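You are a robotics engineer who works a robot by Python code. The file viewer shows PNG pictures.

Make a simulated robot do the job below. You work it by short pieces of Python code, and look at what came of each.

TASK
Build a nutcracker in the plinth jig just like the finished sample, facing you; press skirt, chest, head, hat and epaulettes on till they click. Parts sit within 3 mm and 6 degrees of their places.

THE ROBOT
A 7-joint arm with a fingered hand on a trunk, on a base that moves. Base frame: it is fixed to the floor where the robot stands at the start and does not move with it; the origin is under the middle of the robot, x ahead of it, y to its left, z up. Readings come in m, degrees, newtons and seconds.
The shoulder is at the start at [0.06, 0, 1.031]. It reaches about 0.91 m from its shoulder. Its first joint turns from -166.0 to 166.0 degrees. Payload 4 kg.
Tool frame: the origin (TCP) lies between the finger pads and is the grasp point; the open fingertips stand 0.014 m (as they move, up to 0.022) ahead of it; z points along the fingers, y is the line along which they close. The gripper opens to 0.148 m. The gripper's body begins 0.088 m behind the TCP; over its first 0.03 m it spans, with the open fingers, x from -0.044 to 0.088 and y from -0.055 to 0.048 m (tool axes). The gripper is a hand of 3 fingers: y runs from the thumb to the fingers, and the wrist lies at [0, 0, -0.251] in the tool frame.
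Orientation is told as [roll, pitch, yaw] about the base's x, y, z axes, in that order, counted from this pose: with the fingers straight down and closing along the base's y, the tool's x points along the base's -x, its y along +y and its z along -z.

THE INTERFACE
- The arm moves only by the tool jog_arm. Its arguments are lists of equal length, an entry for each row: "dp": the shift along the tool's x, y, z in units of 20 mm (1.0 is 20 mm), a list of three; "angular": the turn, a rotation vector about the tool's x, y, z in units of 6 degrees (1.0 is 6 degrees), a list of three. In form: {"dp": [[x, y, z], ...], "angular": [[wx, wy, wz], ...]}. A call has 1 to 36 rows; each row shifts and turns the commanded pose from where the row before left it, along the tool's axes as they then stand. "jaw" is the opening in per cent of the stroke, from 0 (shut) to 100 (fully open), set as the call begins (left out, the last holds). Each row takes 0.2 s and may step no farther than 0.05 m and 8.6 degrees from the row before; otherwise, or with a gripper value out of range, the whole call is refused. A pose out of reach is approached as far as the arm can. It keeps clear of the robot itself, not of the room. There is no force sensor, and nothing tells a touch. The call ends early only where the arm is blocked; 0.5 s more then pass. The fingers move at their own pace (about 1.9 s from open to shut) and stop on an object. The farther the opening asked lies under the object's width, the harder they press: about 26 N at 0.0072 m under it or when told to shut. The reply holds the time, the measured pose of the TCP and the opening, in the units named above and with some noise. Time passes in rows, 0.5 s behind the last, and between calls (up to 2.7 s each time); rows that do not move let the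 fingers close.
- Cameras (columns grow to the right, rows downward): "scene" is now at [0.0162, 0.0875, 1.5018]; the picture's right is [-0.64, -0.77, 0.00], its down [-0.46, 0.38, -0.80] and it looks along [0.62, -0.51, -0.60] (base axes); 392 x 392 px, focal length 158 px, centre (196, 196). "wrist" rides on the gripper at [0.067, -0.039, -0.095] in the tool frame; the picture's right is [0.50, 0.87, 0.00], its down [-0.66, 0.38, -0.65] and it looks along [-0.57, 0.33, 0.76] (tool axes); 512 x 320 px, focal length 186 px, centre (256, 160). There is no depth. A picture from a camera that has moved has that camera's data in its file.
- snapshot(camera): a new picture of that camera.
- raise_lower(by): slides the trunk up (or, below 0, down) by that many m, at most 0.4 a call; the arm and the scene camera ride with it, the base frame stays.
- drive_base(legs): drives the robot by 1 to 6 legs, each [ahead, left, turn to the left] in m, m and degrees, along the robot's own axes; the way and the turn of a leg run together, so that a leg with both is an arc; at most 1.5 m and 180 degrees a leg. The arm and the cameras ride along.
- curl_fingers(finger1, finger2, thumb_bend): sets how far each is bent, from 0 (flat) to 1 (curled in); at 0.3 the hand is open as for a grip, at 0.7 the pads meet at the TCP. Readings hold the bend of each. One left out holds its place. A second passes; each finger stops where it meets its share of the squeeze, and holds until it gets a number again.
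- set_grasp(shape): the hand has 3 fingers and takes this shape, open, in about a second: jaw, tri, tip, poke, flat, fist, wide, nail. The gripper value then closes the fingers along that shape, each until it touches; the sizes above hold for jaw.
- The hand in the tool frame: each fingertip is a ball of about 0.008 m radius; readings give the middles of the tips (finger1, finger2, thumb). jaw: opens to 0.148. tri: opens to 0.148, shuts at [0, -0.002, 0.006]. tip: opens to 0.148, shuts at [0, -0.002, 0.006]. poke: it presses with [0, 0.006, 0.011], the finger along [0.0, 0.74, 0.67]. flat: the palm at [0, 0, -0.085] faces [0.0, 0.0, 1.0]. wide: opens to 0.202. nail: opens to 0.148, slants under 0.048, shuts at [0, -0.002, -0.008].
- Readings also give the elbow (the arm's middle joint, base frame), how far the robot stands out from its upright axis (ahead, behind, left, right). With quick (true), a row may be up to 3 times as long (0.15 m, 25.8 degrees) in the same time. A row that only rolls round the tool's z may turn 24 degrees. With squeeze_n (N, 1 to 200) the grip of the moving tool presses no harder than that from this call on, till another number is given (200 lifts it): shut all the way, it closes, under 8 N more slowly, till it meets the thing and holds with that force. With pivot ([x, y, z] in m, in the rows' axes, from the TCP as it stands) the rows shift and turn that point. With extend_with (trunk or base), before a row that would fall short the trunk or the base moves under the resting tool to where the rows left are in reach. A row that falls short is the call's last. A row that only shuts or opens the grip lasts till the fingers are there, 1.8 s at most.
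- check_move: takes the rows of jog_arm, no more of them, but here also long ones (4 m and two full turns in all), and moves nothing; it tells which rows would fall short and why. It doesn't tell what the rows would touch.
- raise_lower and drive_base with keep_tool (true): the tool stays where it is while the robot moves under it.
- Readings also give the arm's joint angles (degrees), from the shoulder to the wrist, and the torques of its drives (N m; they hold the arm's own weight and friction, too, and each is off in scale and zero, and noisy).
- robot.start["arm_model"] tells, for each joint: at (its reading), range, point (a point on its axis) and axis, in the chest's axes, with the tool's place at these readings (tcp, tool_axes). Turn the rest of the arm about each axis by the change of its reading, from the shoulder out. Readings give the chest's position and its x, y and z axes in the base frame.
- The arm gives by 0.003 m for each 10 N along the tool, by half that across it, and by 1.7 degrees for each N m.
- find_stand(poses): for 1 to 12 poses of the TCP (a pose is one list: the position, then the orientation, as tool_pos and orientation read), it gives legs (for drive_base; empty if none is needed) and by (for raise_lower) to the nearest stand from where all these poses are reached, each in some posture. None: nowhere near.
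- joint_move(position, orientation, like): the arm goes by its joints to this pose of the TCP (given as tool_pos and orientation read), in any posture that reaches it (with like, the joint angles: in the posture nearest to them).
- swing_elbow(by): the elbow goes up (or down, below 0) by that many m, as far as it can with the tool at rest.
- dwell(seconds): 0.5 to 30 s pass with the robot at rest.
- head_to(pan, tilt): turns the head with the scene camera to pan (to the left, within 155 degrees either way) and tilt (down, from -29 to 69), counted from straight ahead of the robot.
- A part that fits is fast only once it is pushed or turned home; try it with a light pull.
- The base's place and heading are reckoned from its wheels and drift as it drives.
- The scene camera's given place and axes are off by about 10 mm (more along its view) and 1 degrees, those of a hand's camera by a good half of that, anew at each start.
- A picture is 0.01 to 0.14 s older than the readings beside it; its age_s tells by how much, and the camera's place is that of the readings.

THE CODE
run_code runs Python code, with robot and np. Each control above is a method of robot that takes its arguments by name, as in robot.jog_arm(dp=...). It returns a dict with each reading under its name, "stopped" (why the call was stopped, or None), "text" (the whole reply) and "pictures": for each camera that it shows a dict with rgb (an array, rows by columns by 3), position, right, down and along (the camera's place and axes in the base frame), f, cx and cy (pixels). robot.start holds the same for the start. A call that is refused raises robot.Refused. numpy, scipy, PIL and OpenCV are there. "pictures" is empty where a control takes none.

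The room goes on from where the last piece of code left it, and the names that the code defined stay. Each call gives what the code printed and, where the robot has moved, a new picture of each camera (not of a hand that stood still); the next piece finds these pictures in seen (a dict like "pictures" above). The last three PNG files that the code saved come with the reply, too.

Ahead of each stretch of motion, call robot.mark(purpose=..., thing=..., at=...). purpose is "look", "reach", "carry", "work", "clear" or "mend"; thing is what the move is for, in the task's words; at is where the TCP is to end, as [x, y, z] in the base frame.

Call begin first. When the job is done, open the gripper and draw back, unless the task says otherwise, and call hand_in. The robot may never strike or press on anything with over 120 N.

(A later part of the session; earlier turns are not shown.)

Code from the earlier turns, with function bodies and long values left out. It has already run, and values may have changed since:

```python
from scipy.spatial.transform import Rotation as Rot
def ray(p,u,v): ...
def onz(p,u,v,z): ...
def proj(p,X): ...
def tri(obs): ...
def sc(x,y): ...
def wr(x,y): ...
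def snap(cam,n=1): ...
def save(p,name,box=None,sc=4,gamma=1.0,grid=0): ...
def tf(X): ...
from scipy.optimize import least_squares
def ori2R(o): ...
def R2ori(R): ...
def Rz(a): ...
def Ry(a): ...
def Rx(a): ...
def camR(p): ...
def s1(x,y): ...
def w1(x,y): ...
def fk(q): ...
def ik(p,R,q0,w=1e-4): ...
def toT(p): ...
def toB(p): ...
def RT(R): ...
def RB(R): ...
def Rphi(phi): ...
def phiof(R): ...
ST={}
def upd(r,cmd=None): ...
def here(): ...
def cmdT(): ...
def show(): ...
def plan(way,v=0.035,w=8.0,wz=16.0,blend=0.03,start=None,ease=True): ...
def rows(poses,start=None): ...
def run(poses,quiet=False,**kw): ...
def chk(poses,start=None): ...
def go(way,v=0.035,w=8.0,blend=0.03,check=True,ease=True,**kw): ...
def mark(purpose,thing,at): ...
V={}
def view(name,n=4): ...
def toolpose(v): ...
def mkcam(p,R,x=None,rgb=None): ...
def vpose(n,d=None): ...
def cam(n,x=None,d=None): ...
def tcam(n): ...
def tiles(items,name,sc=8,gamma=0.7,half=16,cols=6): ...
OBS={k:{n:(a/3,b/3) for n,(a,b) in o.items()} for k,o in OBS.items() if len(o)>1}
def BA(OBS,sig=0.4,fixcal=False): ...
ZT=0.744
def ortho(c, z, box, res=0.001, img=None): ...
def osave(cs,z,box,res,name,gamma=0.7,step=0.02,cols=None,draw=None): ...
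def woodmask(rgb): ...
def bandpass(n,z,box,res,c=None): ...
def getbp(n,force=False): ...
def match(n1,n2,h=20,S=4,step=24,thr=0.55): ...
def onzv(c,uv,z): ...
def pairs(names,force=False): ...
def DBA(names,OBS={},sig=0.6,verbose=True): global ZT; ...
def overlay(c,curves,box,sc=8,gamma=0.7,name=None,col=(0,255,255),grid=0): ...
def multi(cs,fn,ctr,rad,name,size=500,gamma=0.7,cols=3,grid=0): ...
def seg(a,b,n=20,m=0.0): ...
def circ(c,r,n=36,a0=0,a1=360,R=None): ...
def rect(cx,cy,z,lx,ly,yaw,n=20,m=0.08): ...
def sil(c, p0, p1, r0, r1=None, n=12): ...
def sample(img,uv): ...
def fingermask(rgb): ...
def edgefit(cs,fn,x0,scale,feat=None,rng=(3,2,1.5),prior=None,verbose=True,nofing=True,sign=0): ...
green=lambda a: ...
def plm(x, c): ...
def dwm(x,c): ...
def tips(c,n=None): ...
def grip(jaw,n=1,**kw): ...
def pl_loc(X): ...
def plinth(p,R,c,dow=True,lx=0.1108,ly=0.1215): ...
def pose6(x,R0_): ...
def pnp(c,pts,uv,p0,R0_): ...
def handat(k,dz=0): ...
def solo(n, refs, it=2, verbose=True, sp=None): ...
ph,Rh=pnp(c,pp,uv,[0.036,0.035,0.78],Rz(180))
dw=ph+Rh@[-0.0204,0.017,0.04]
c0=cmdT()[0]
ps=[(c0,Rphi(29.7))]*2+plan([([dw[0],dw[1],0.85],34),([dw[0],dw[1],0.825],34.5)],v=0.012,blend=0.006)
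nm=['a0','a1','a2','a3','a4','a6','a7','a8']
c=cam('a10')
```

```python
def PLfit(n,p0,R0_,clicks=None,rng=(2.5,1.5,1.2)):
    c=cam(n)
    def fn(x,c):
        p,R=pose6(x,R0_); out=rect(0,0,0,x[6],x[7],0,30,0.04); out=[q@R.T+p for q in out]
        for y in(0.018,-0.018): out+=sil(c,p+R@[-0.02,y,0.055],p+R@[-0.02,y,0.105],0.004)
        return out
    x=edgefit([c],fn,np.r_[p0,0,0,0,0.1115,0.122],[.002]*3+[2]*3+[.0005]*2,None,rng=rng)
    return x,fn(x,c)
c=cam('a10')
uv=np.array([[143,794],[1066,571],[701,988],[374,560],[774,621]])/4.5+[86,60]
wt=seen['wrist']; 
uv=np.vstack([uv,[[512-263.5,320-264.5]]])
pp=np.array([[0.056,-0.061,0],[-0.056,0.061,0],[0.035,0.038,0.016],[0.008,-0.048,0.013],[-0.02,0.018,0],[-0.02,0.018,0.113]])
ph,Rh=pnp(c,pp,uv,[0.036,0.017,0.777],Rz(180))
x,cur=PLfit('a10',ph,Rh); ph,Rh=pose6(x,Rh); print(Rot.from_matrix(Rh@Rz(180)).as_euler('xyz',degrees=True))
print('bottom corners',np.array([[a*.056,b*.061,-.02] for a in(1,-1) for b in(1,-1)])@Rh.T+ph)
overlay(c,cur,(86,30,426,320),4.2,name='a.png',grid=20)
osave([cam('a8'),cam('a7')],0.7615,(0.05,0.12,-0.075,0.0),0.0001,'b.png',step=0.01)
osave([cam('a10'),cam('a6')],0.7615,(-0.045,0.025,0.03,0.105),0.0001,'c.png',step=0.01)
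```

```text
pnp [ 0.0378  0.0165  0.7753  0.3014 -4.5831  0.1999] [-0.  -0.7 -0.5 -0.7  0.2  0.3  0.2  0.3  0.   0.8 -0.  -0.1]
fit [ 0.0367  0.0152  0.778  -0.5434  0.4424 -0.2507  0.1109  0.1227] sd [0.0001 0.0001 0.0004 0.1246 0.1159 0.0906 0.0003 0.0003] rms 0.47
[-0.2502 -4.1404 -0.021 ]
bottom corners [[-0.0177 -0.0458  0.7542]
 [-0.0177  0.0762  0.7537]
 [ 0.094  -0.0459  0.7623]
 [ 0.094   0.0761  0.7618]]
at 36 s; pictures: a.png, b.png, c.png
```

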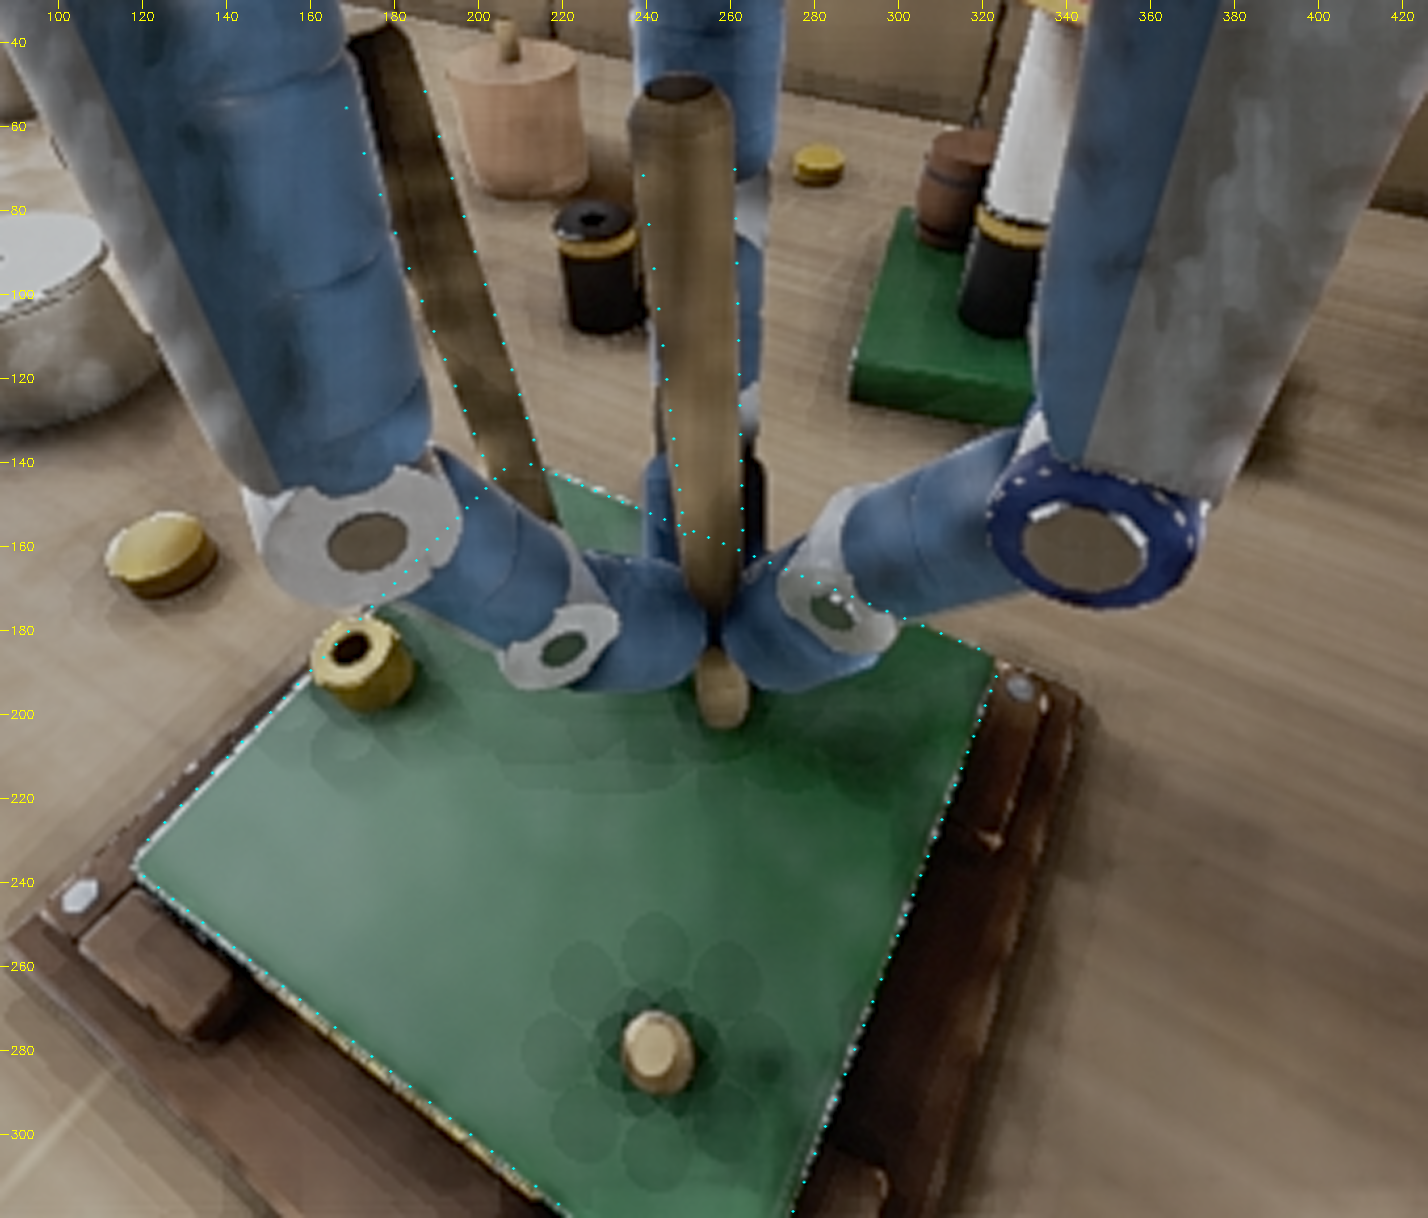

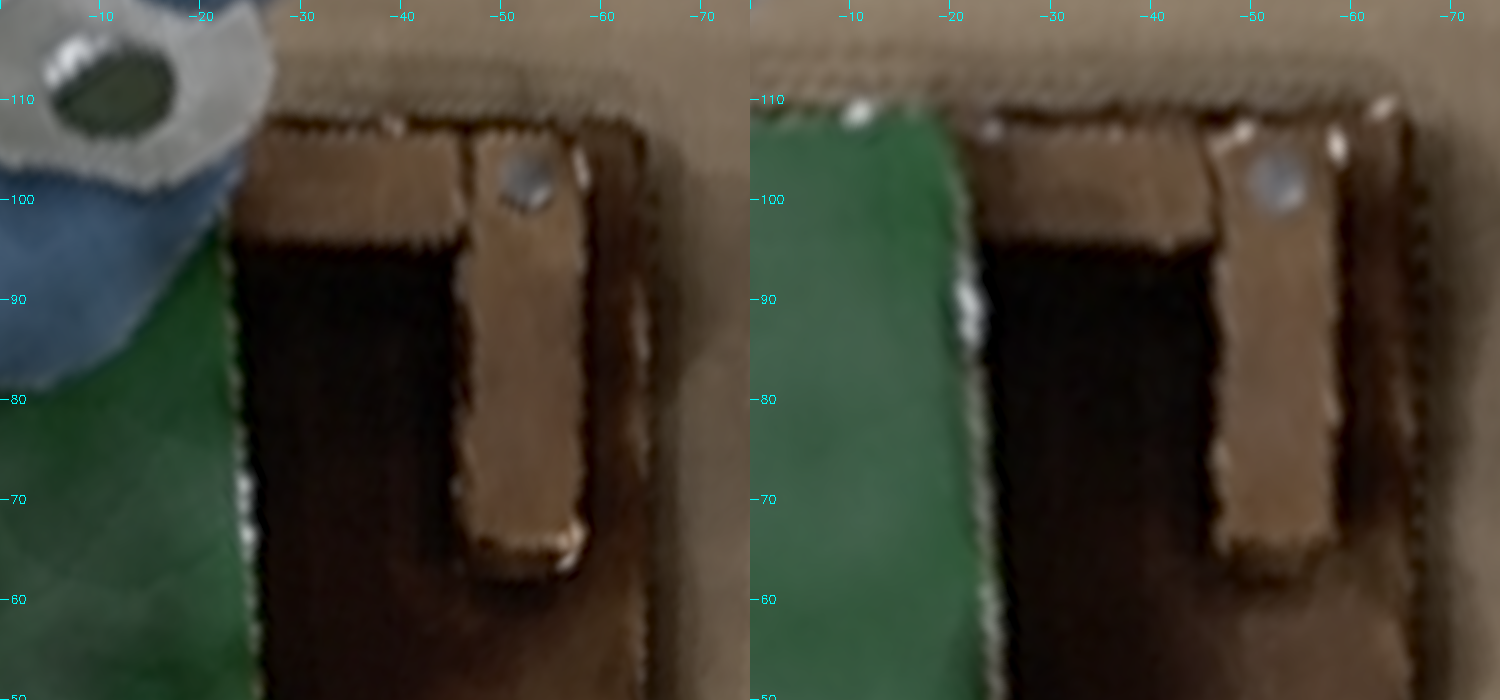

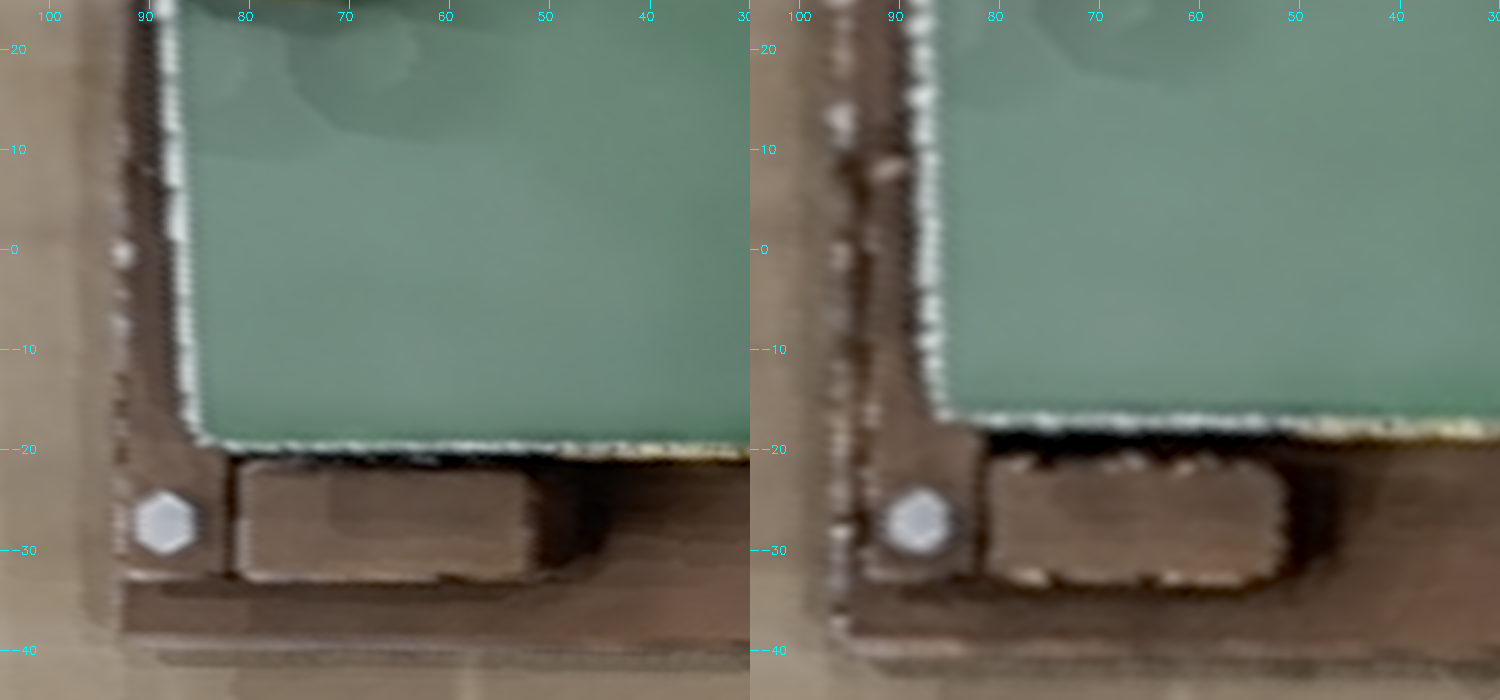

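```python
go([([0.0560,-0.0005,0.820],29.6),([0.0528,0.0015,0.820],29.6),([0.0528,0.0015,0.8165],29.6),([0.0550,0.0012,0.813],29.6)],v=0.0025,blend=0.0003); view('a11'); solo('a11',['a1','a6','a7','a8'])
x,cur=PLfit('a11',[0.036,0.017,0.7705],Rz(180),rng=(4,2.5,1.5,1.2))
c=cam('a11'); overlay(c,cur,(86,30,426,320),4.2,name='a.png',grid=20); print(ST['r']['fingertips'])
```

```text
t 38.7 T [0.0564 0.0008 0.8141] rpy [ 0.2 -0.1 -0.3] phi 29.7 err mm [ 1.4 -0.4  1.1] deg [ 0.2 -0.1  0.1] w 0.0053 stop None
  q [-1.1, 50.0, -37.0, 109.8, 49.6, 37.6, -157.2] tau [0.88, -17.3, -3.06, -1.54, -0.69, -0.18, -0.01] bend [0.7, 0.7, 0.68]
a11 mount [ 0.0665 -0.0373 -0.0957] [-36.97 -21.39  57.26] | vs cmd [ 0.0652 -0.0382 -0.0966] [-37.22 -21.35  57.19]
a11 matches [('a1', 36), ('a6', 44), ('a7', 46), ('a8', 38)] d [ 0.2   0.23 -0.3 ] [-0.02 -0.02 -0.01] rms 0.24 pose [0.0569 0.0017 0.8141]
fit [ 0.0342  0.0168  0.7745  0.1958 -0.1785 -0.7441  0.1123  0.1216] sd [0.0001 0.0001 0.0004 0.1222 0.1271 0.0771 0.0003 0.0003] rms 0.61
[[0.0078, 0.005, 0.005], [-0.0063, 0.0055, 0.0047], [-0.0003, -0.0107, 0.0065]]
at 39 s; pictures: scene, wrist, a.png
```

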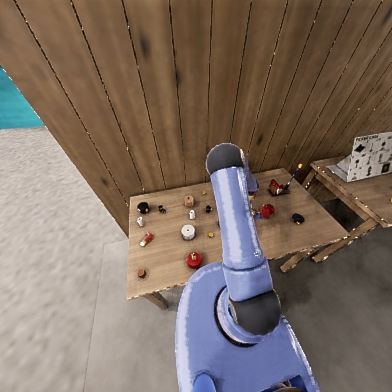

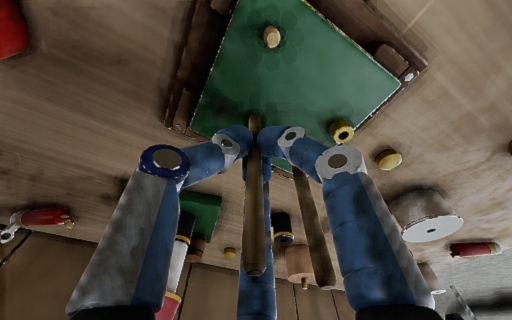

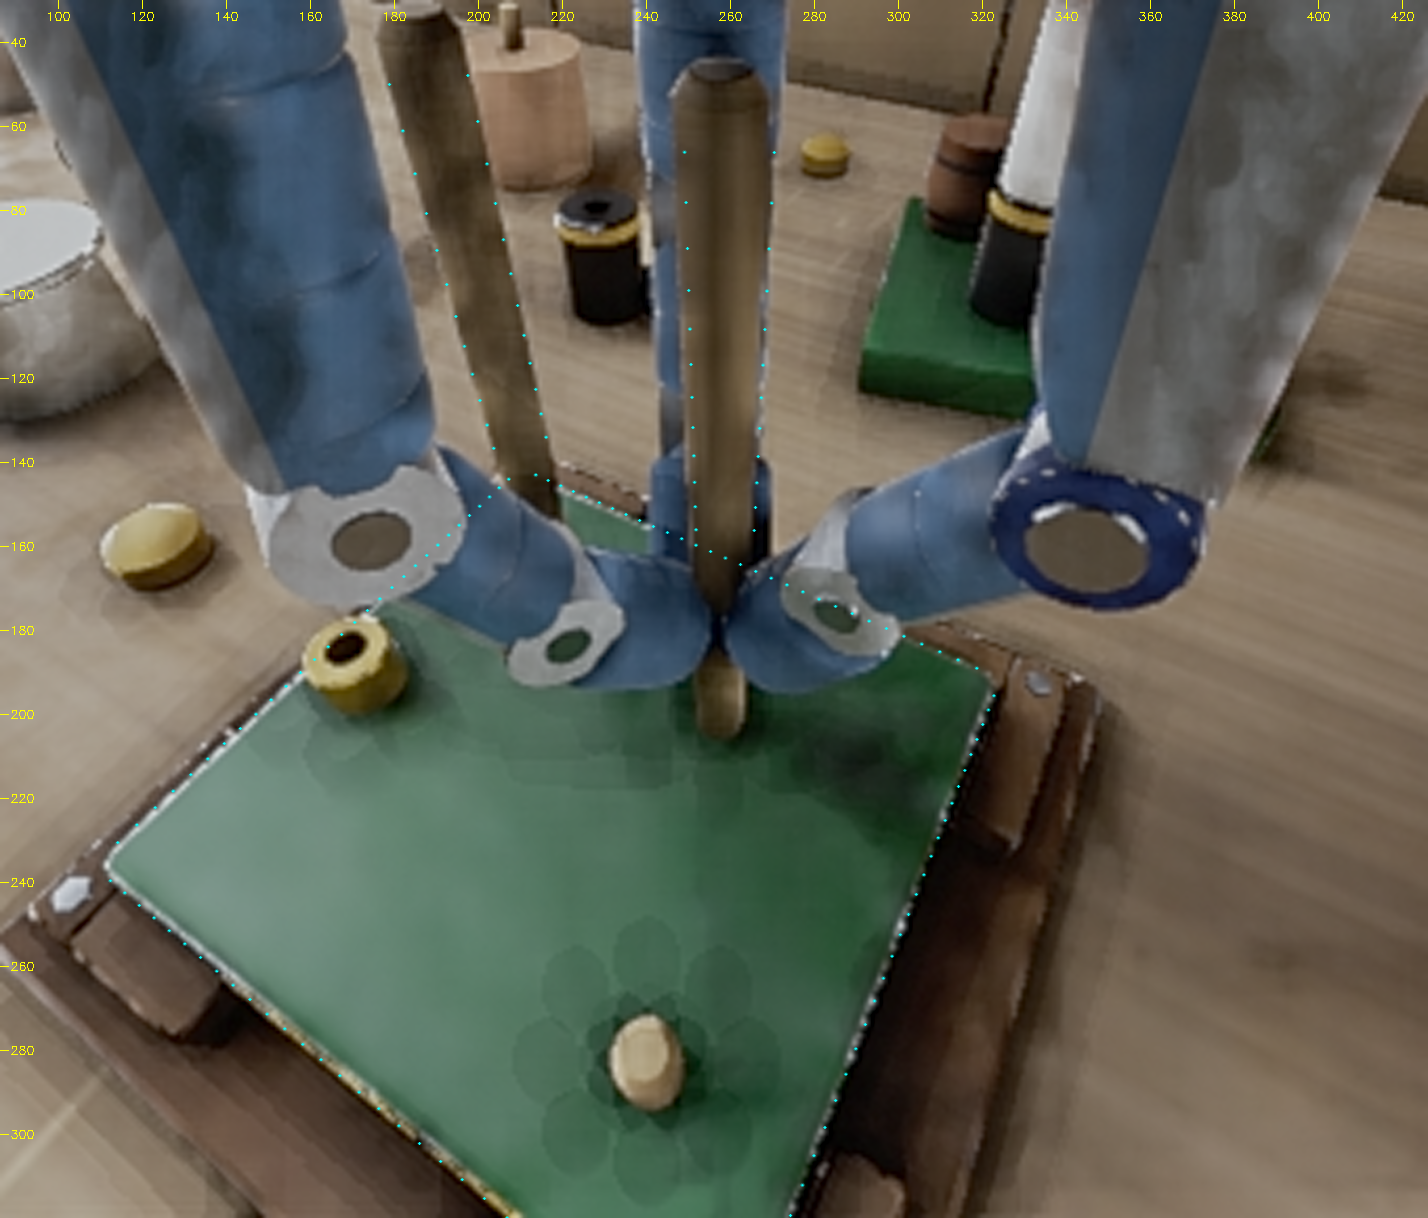

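```python
go([([0.0580,0.0015,0.8148],30.0)],v=0.002)
mark('clear','plinth',[0.057,0.0,0.915])
grip(30,squeeze_n=200); view('a12'); solo('a12',['a1','a6','a7','a8'])
x,cur=PLfit('a12',[0.036,0.017,0.7745],Rz(180),rng=(4,2.5,1.5,1.2))
c=cam('a12'); overlay(c,cur,(86,30,426,320),4.2,name='a.png',grid=20)
# boot 1
multi(['a0','a1','a6','a7','a10','a11'],None,[0.21,0.13,0.765],0.045,'b.png',size=500,grid=10)
```

```text
t 40.0 T [0.0586 0.0021 0.8164] rpy [ 0.2 -0.1  0.1] phi 30.1 err mm [0.6 0.6 1.6] deg [ 0.2 -0.1  0.1] w 0.0051 stop None
  q [-1.5, 49.9, -37.2, 109.4, 49.0, 38.0, -156.6] tau [-0.2, -21.26, -2.6, -3.83, 0.05, 0.04, -0.05] bend [0.69, 0.7, 0.68]
t 41.4 T [0.0587 0.0022 0.8167] rpy [ 0.2 -0.2  0.1] phi 30.1 err mm [0.7 0.7 1.9] deg [ 0.2 -0.2  0.1] w 0.0442 stop None
  q [-1.5, 49.9, -37.2, 109.4, 49.0, 38.1, -156.6] tau [-0.15, -20.41, -2.51, -3.5, -0.05, -0.01, -0.06] bend [0.58, 0.58, 0.58]
  tips [[0.0262, 0.0152, 0.006], [-0.0258, 0.0151, 0.0064], [0.0006, -0.0295, 0.006]]
a12 mount [ 0.0661 -0.0366 -0.0956] [-36.91 -21.28  57.29] | vs cmd [ 0.0657 -0.0363 -0.0971] [-37.21 -21.33  57.19]
a12 matches [('a1', 28), ('a6', 35), ('a7', 33), ('a8', 27)] d [ 0.33 -0.02 -0.53] [-0.02  0.07  0.02] rms 0.29 pose [0.0594 0.0033 0.8164]
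fit [ 0.0364  0.0175  0.7749 -0.2552  0.0614 -0.688   0.1123  0.1218] sd [0.0001 0.0001 0.0004 0.1215 0.1208 0.0815 0.0003 0.0003] rms 0.61
at 41 s; pictures: scene, wrist, a.png, b.png
```

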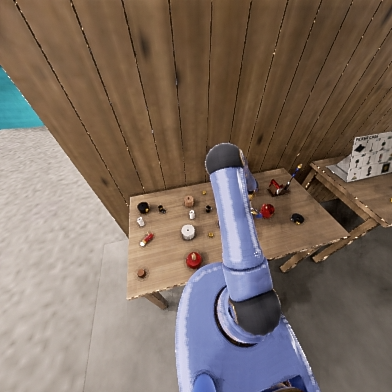

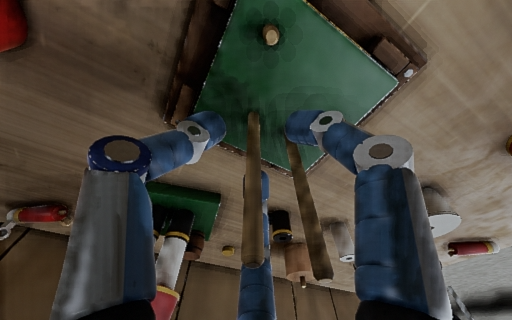

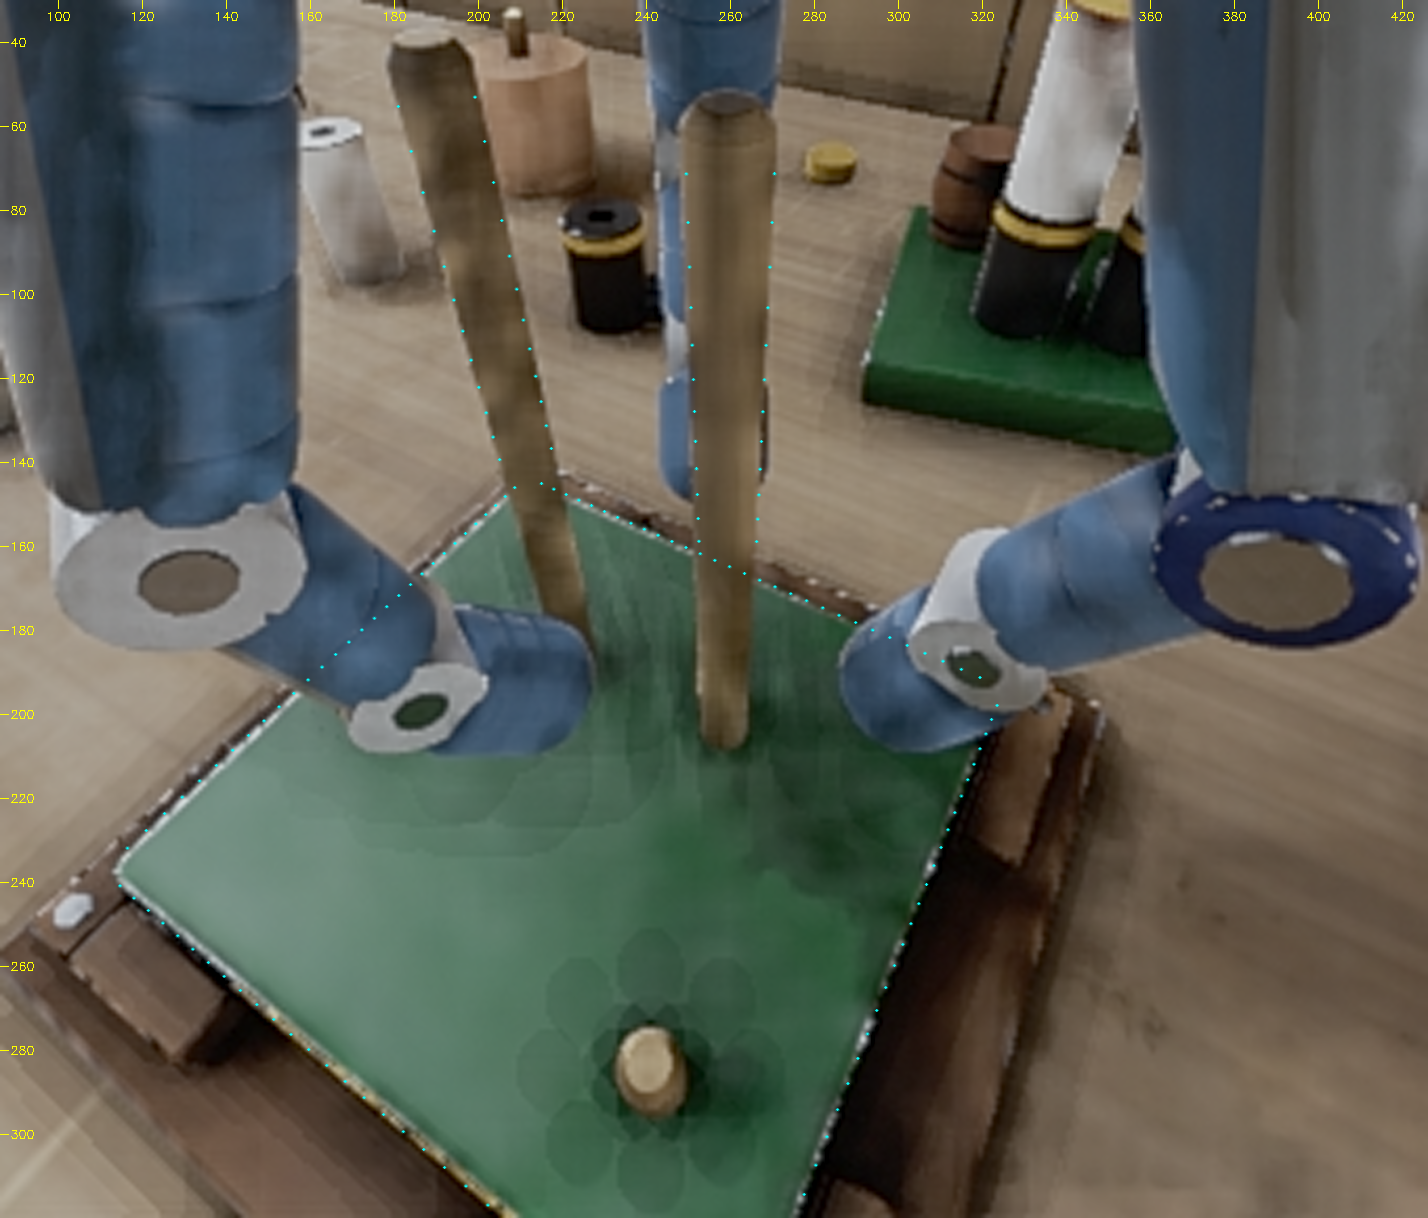

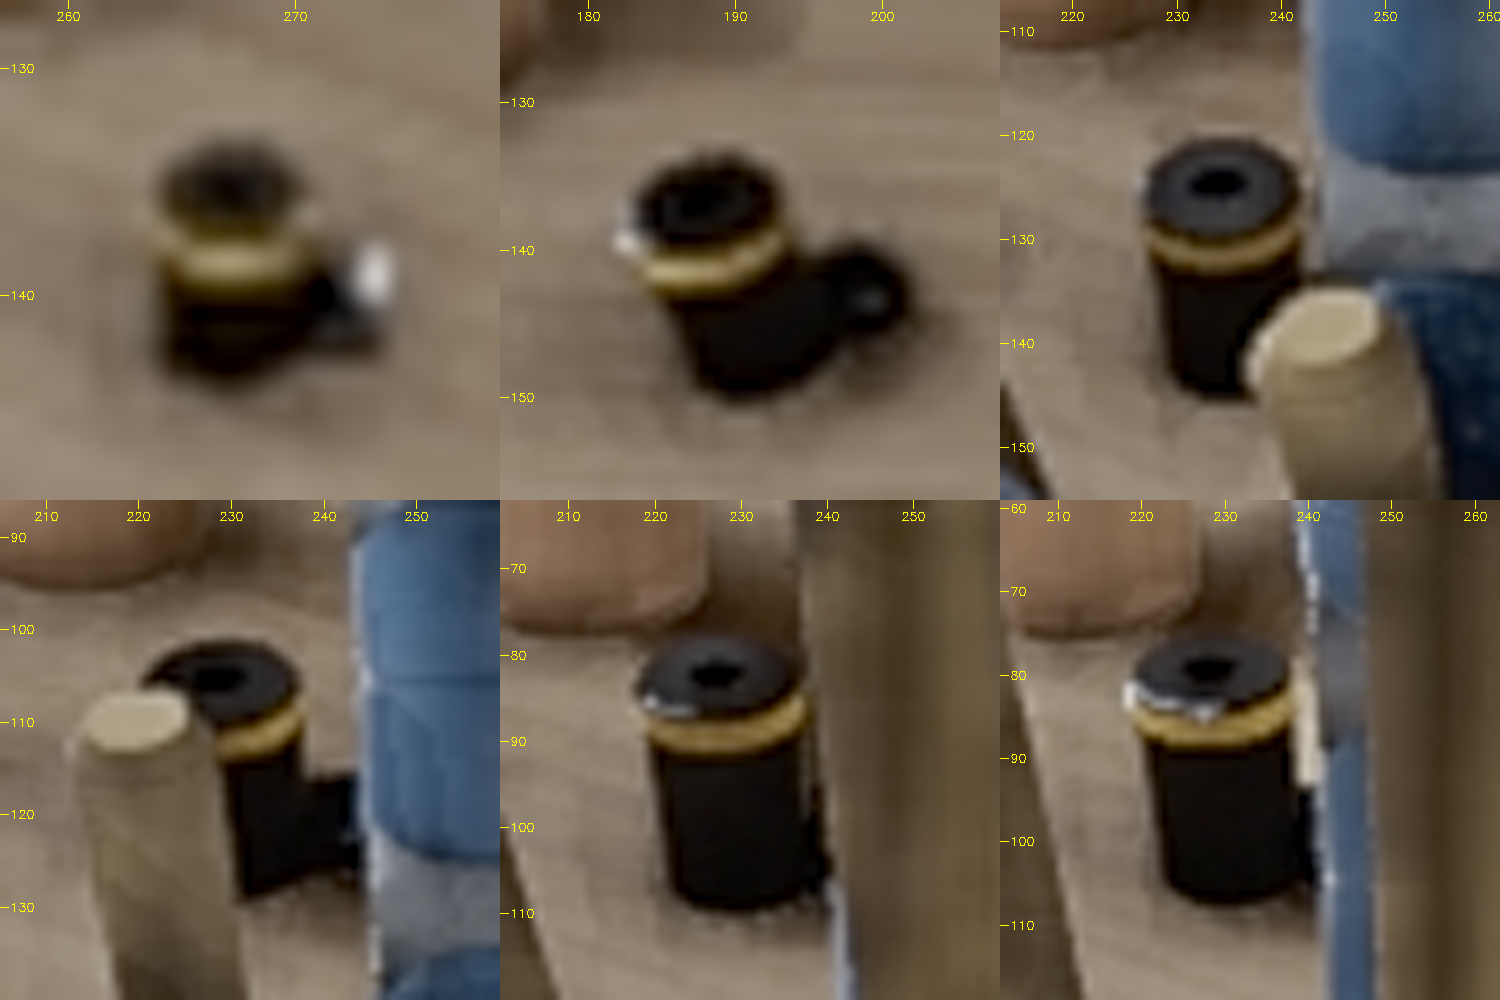

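```python
PL={'c':np.array([0.0364,0.0175,0.7749]),'yaw':-0.69}
def plw(x,y,z=0): return PL['c']+Rz(PL['yaw'])@[x,y,z]   # plinth frame aligned with table (front = -x)
def cylm(c,x,y,r,z0,z1,top=True,bot=True,r1=None,near=False):
    r1=r if r1 is None else r1
    d=c['position'][:2]-[x,y]; a=np.degrees(np.arctan2(d[1],d[0])); out=sil(c,[x,y,z0+0.003],[x,y,z1-0.003],r,r1)
    if top: out.append(circ([x,y,z1],r1,16,a+110,a+250))
    if near: out.append(circ([x,y,z1],r1,16,a-70,a+70))
    if bot: out.append(circ([x,y,z0],r,16,a-65,a+65))
    return out
print(tri([(cam('a1'),188,136.5),(cam('a6'),234,124.5),(cam('a10'),227,82.3),(cam('a11'),228.3,79.2)]))
vs=['a1','a6','a10','a11','a12']
fn=lambda x,c:cylm(c,x[0],x[1],x[2],ZT,x[3])
xb=edgefit(vs,fn,[0.209,0.137,0.0125,0.785],[.003]*4)
toe=onz(cam('a1'),198.3,143,ZT+0.009); print(toe,np.degrees(np.arctan2(*(toe[:2]-xb[:2])[::-1])))
multi(['a0']+vs,lambda c:fn(xb,c)+[toe],[0.21,0.13,0.765],0.045,'b.png',size=500,grid=10)
osave([cam('a0'),cam('a1')],ZT+0.01,(-0.16,0.44,-0.05,0.6),0.0008,'a.png',step=0.05)
```

```text
(array([0.2041, 0.1315, 0.7823]), [array([-0.2,  0.1]), array([0.2, 0.1]), array([ 0.2, -0.2]), array([-0., -0.])])
fit [0.2045 0.1319 0.0135 0.7867] sd [0.0002 0.0002 0.0001 0.0004] rms 0.49
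[0.2131 0.1129 0.7513] -65.63877673652962
at 41 s; pictures: b.png, a.png
```

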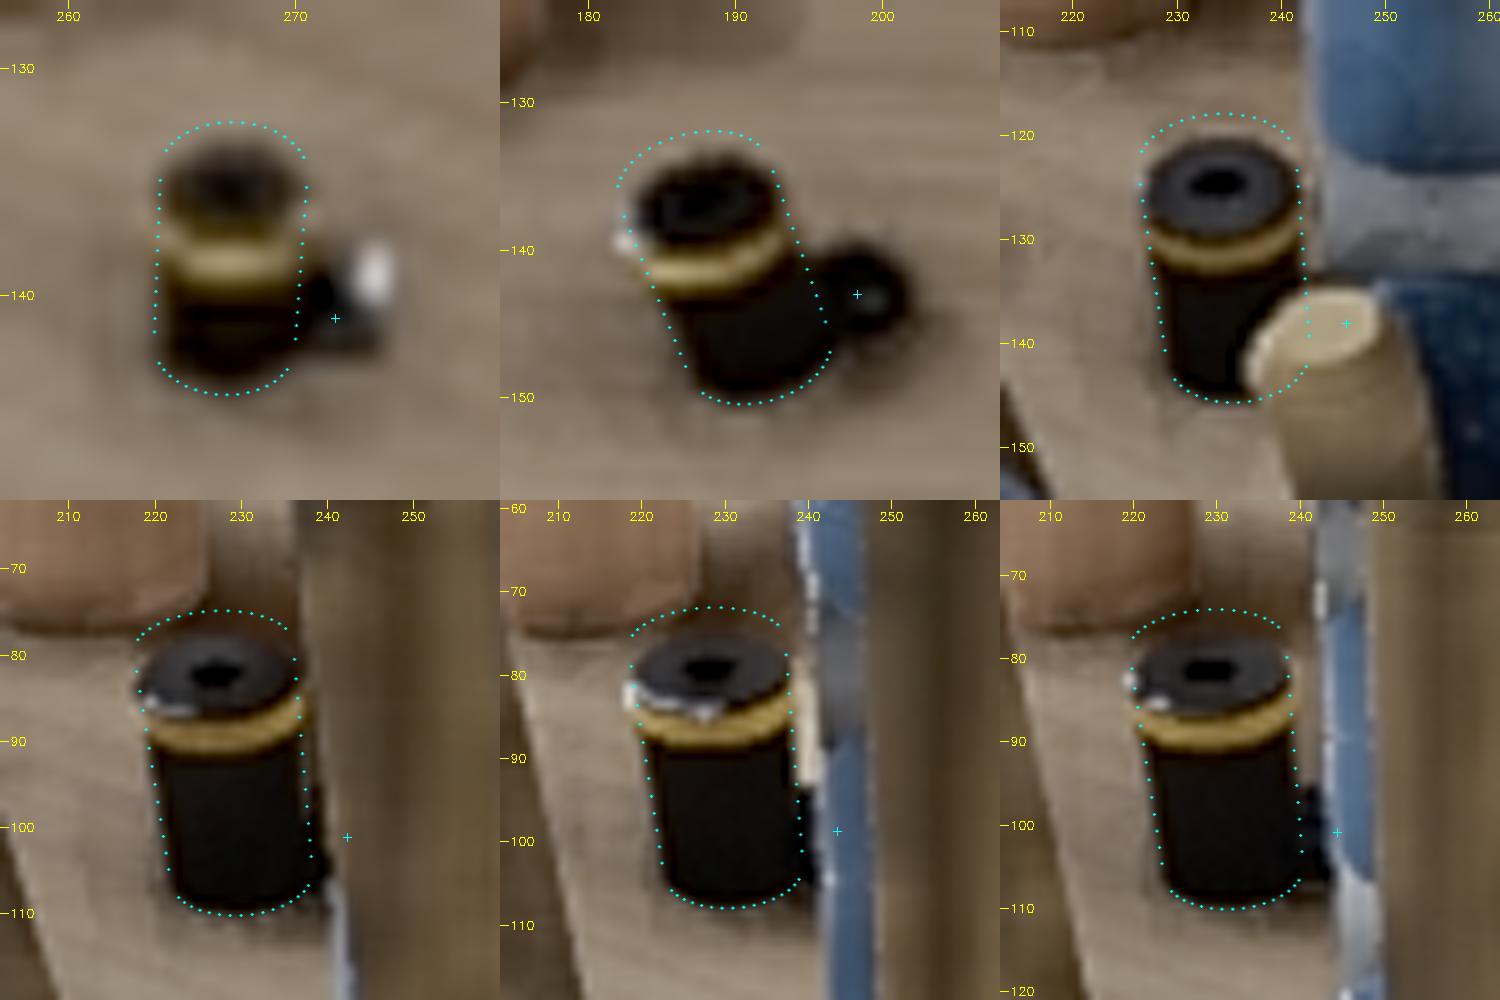

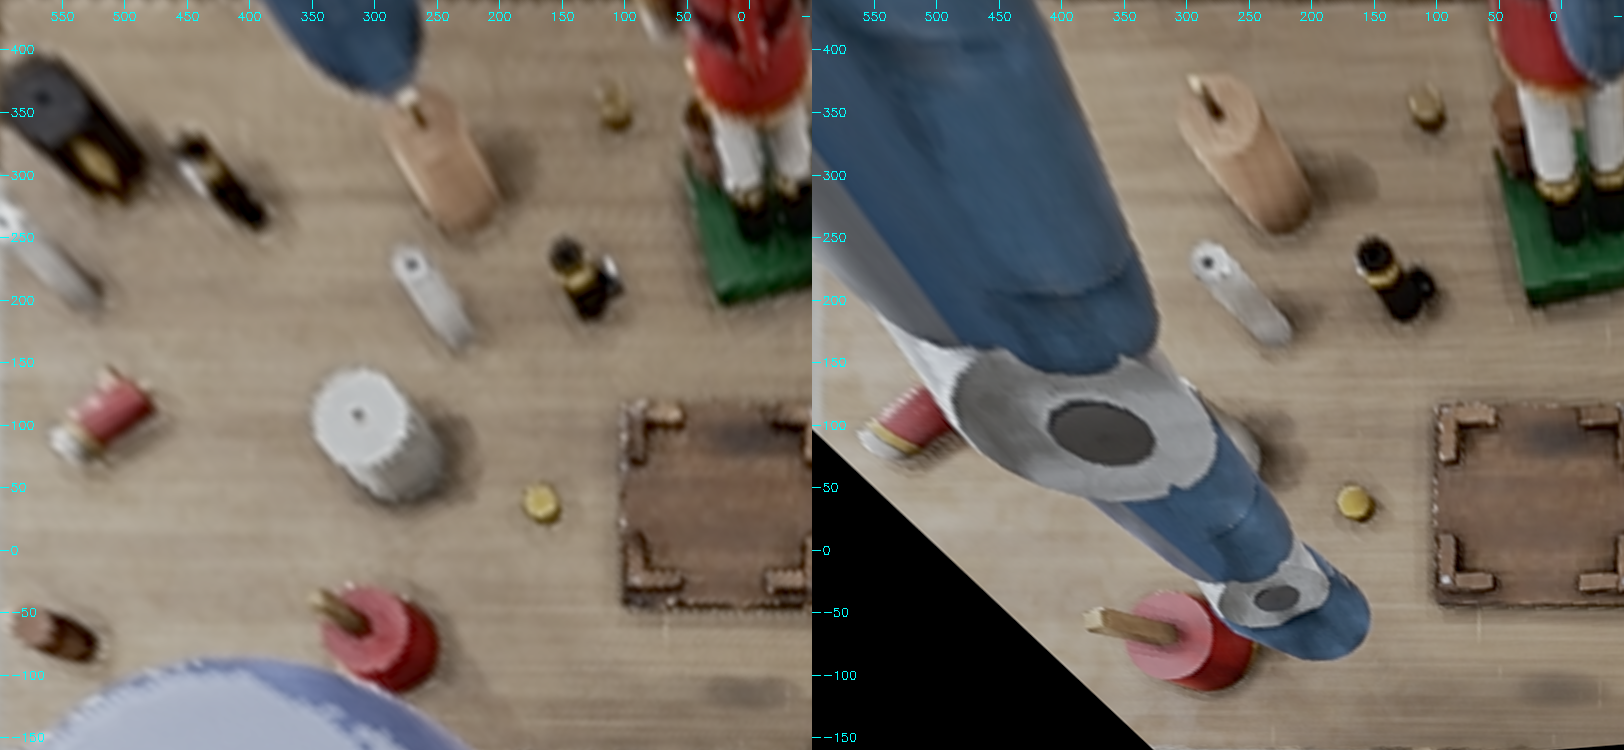

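```python
go([([0.058,0.001,0.915],30),([0.075,0.02,0.925],25)],v=0.03,blend=0.008,ease=True,quiet=True) if False else None
mark('reach','boot',[0.2043,0.1317,0.778])
go([([0.0575,0.001,0.925],30),([0.15,0.11,0.90],-10),([0.2043,0.1317,0.83],-36)],v=0.03,blend=0.015); view('b0'); solo('b0',['a0','a1','a6','a7','a8'])
c=cam('b0'); overlay(c,fn(xb,c),(0,0,512,320),3,name='a.png',grid=20); print(toT(ST['r']['elbow']))
osave([c],ZT+0.009,(0.17,0.25,0.085,0.165),0.0001,'b.png',step=0.01)
```

```text
t 44.7 T [0.2055 0.1337 0.8325] rpy [ -0.    0.2 -66. ] phi -36.0 err mm [1.2 2.  2.5] deg [0.18 0.08 0.  ] w 0.0446 stop None
  q [-23.1, 65.7, -52.0, 83.5, 56.8, 59.5, -66.3] tau [-0.21, -23.85, -3.53, -3.87, 0.04, 0.18, -0.07] bend [0.58, 0.58, 0.58]
b0 mount [ 0.0683 -0.038  -0.095 ] [-37.04 -21.24  57.39] | vs cmd [ 0.0693 -0.0361 -0.0977] [-36.94 -21.06  57.44]
b0 matches [('a1', 17), ('a6', 7), ('a7', 5), ('a8', 15)] d [-0.31 -0.34 -0.06] [ 0.01  0.02 -0.01] rms 0.39 pose [0.2053 0.1341 0.8324]
[-0.0275  0.3042  1.2298]
at 45 s; pictures: scene, wrist, a.png, b.png
```

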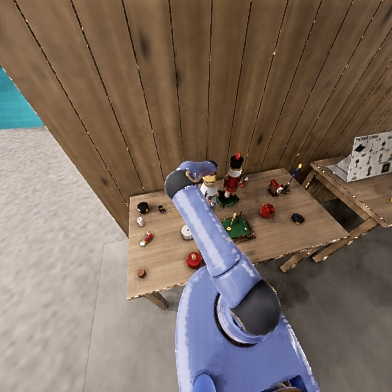

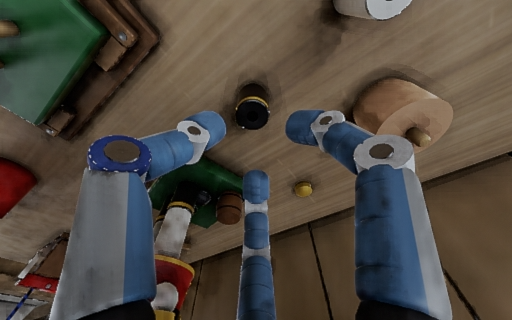

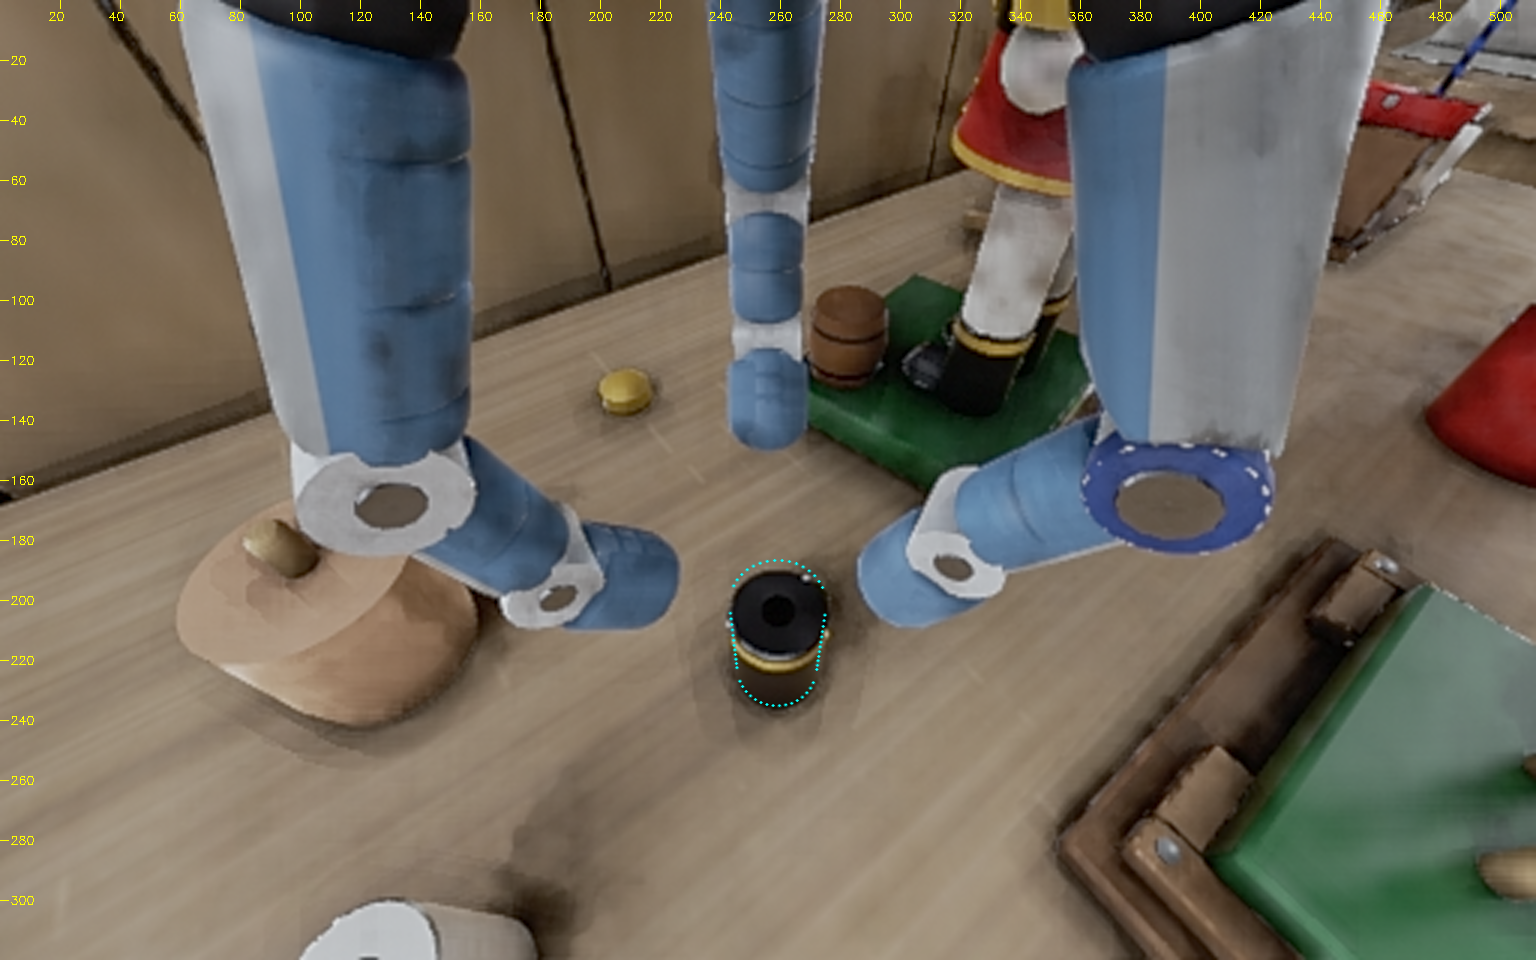

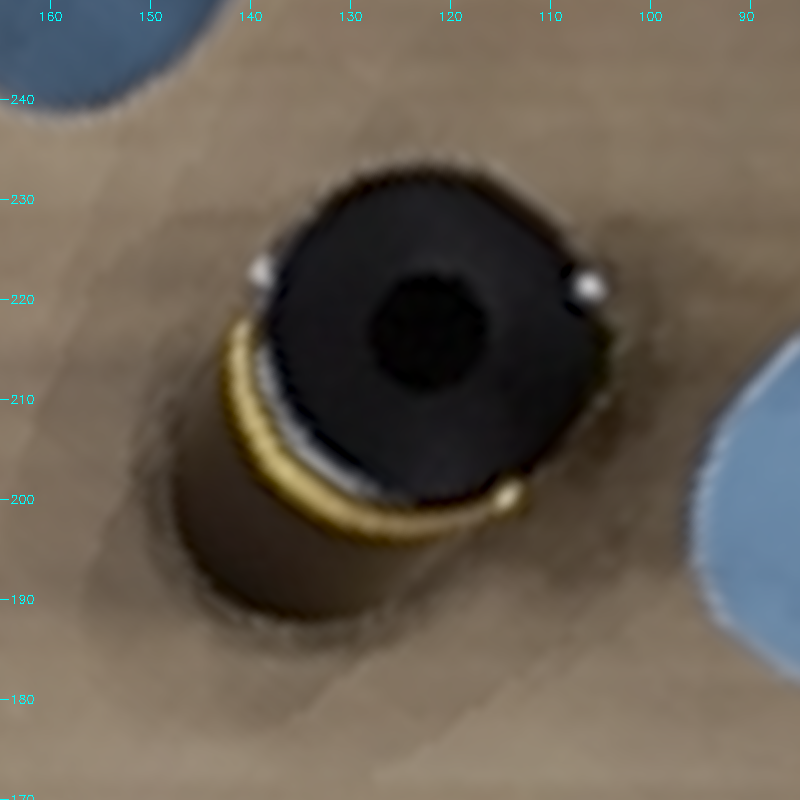

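```python
hist=['a1','a2','a3','a4','a5','a6','a8','a12','b0']
def f(z):
    dR=Rot.from_rotvec(z[3:]).as_matrix(); r=[]
    for n in hist:
        p,R=vpose(n); cp_,cR_=toT(V[n]['cp']),RT(V[n]['cR'])
        r+=[(dR@(cp_-[0,0,0.9])+[0,0,0.9]+z[:3]-p)/0.0008,Rot.from_matrix(dR@cR_@R.T).as_rotvec()/0.002]
    return np.concatenate(r)
o=least_squares(f,np.zeros(6),x_scale=.001); print(o.x[:3]*1e3,np.degrees(o.x[3:])); print((o.fun.reshape(-1,6)*([0.8]*3+[0.115]*3)).round(2))
dR=Rot.from_rotvec(o.x[3:]).as_matrix(); cp_,cR_=cmdT()
ST['cp']=toB(dR@(cp_-[0,0,0.9])+[0,0,0.9]+o.x[:3]); ST['cR']=RB(dR@cR_); show()
xb=edgefit(['a1','a6','a10','a12','b0'],fn,[0.2043,0.1317,0.013,0.7815],[.002]*4,rng=(1.5,1.2))
print(tri([(cam('a1'),188,136.5),(cam('a6'),234,124.5),(cam('a10'),227,82.3),(cam('b0'),778/3,611/3)]))
go([([xb[0],xb[1],0.803],24)],v=0.012); view('b1'); solo('b1',['a0','a1','a6','a7','a8','b0'])
c=cam('b1'); overlay(c,fn(xb,c),(0,0,512,320),3,name='a.png',grid=20)
osave([c],ZT+0.009,(0.17,0.25,0.085,0.165),0.0001,'b.png',step=0.01)
```

```text
[0.6126 1.4962 1.5439] [ 0.1873 -0.0273 -0.0487]
[[-1.   -2.25 -0.79  0.02 -0.2  -0.  ]
 [-0.43  1.39 -0.07 -0.2  -0.14  0.05]
 [ 0.59  0.56  1.12  0.02  0.1  -0.06]
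 [ 0.35  0.72  0.37  0.01 -0.18  0.25]
 [ 0.46  0.53 -0.68 -0.   -0.15  0.28]
 [ 0.94  0.03 -0.36  0.05  0.45  0.01]
 [ 0.13  0.01  0.75  0.11  0.12 -0.29]
 [-0.78 -0.11 -0.01  0.03  0.1  -0.19]
 [-0.26 -0.89 -0.31 -0.03 -0.09 -0.03]]
t 44.7 T [0.2055 0.1337 0.8325] rpy [ -0.    0.2 -66. ] phi -36.0 err mm [0.5 0.4 0.4] deg [-0.    0.11  0.05] w 0.0446 stop None
  q [-23.1, 65.7, -52.0, 83.5, 56.8, 59.5, -66.3] tau [-0.21, -23.85, -3.53, -3.87, 0.04, 0.18, -0.07] bend [0.58, 0.58, 0.58]
fit [0.2042 0.1319 0.0135 0.7815] sd [0.0001 0.0001 0.0001 0.0002] rms 0.5
(array([0.2044, 0.1319, 0.7819]), [array([-0.3,  0.1]), array([0.1, 0.1]), array([ 0.2, -0.1]), array([ 0. , -0.5])])
t 47.2 T [0.2039 0.1304 0.8028] rpy [-0.3 -0.1 -5.7] phi 24.3 err mm [-0.4 -1.5 -0.2] deg [-0.31 -0.07  0.3 ] w 0.0446 stop None
  q [-17.4, 63.6, -40.7, 83.3, 48.0, 51.3, -122.3] tau [-0.25, -24.97, -3.05, -4.23, -0.15, 0.16, -0.05] bend [0.58, 0.58, 0.58]
b1 mount [ 0.0676 -0.0364 -0.0952] [-37.01 -21.21  57.49] | vs cmd [ 0.0678 -0.0377 -0.0951] [-36.84 -21.33  57.1 ]
b1 matches [('a1', 11), ('a6', 3), ('a8', 15), ('b0', 20)] d [ 0.2  -0.08  0.57] [-0.02 -0.02 -0.02] rms 0.53 pose [0.2039 0.1316 0.8034]
at 47 s; pictures: scene, wrist, a.png, b.png
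```

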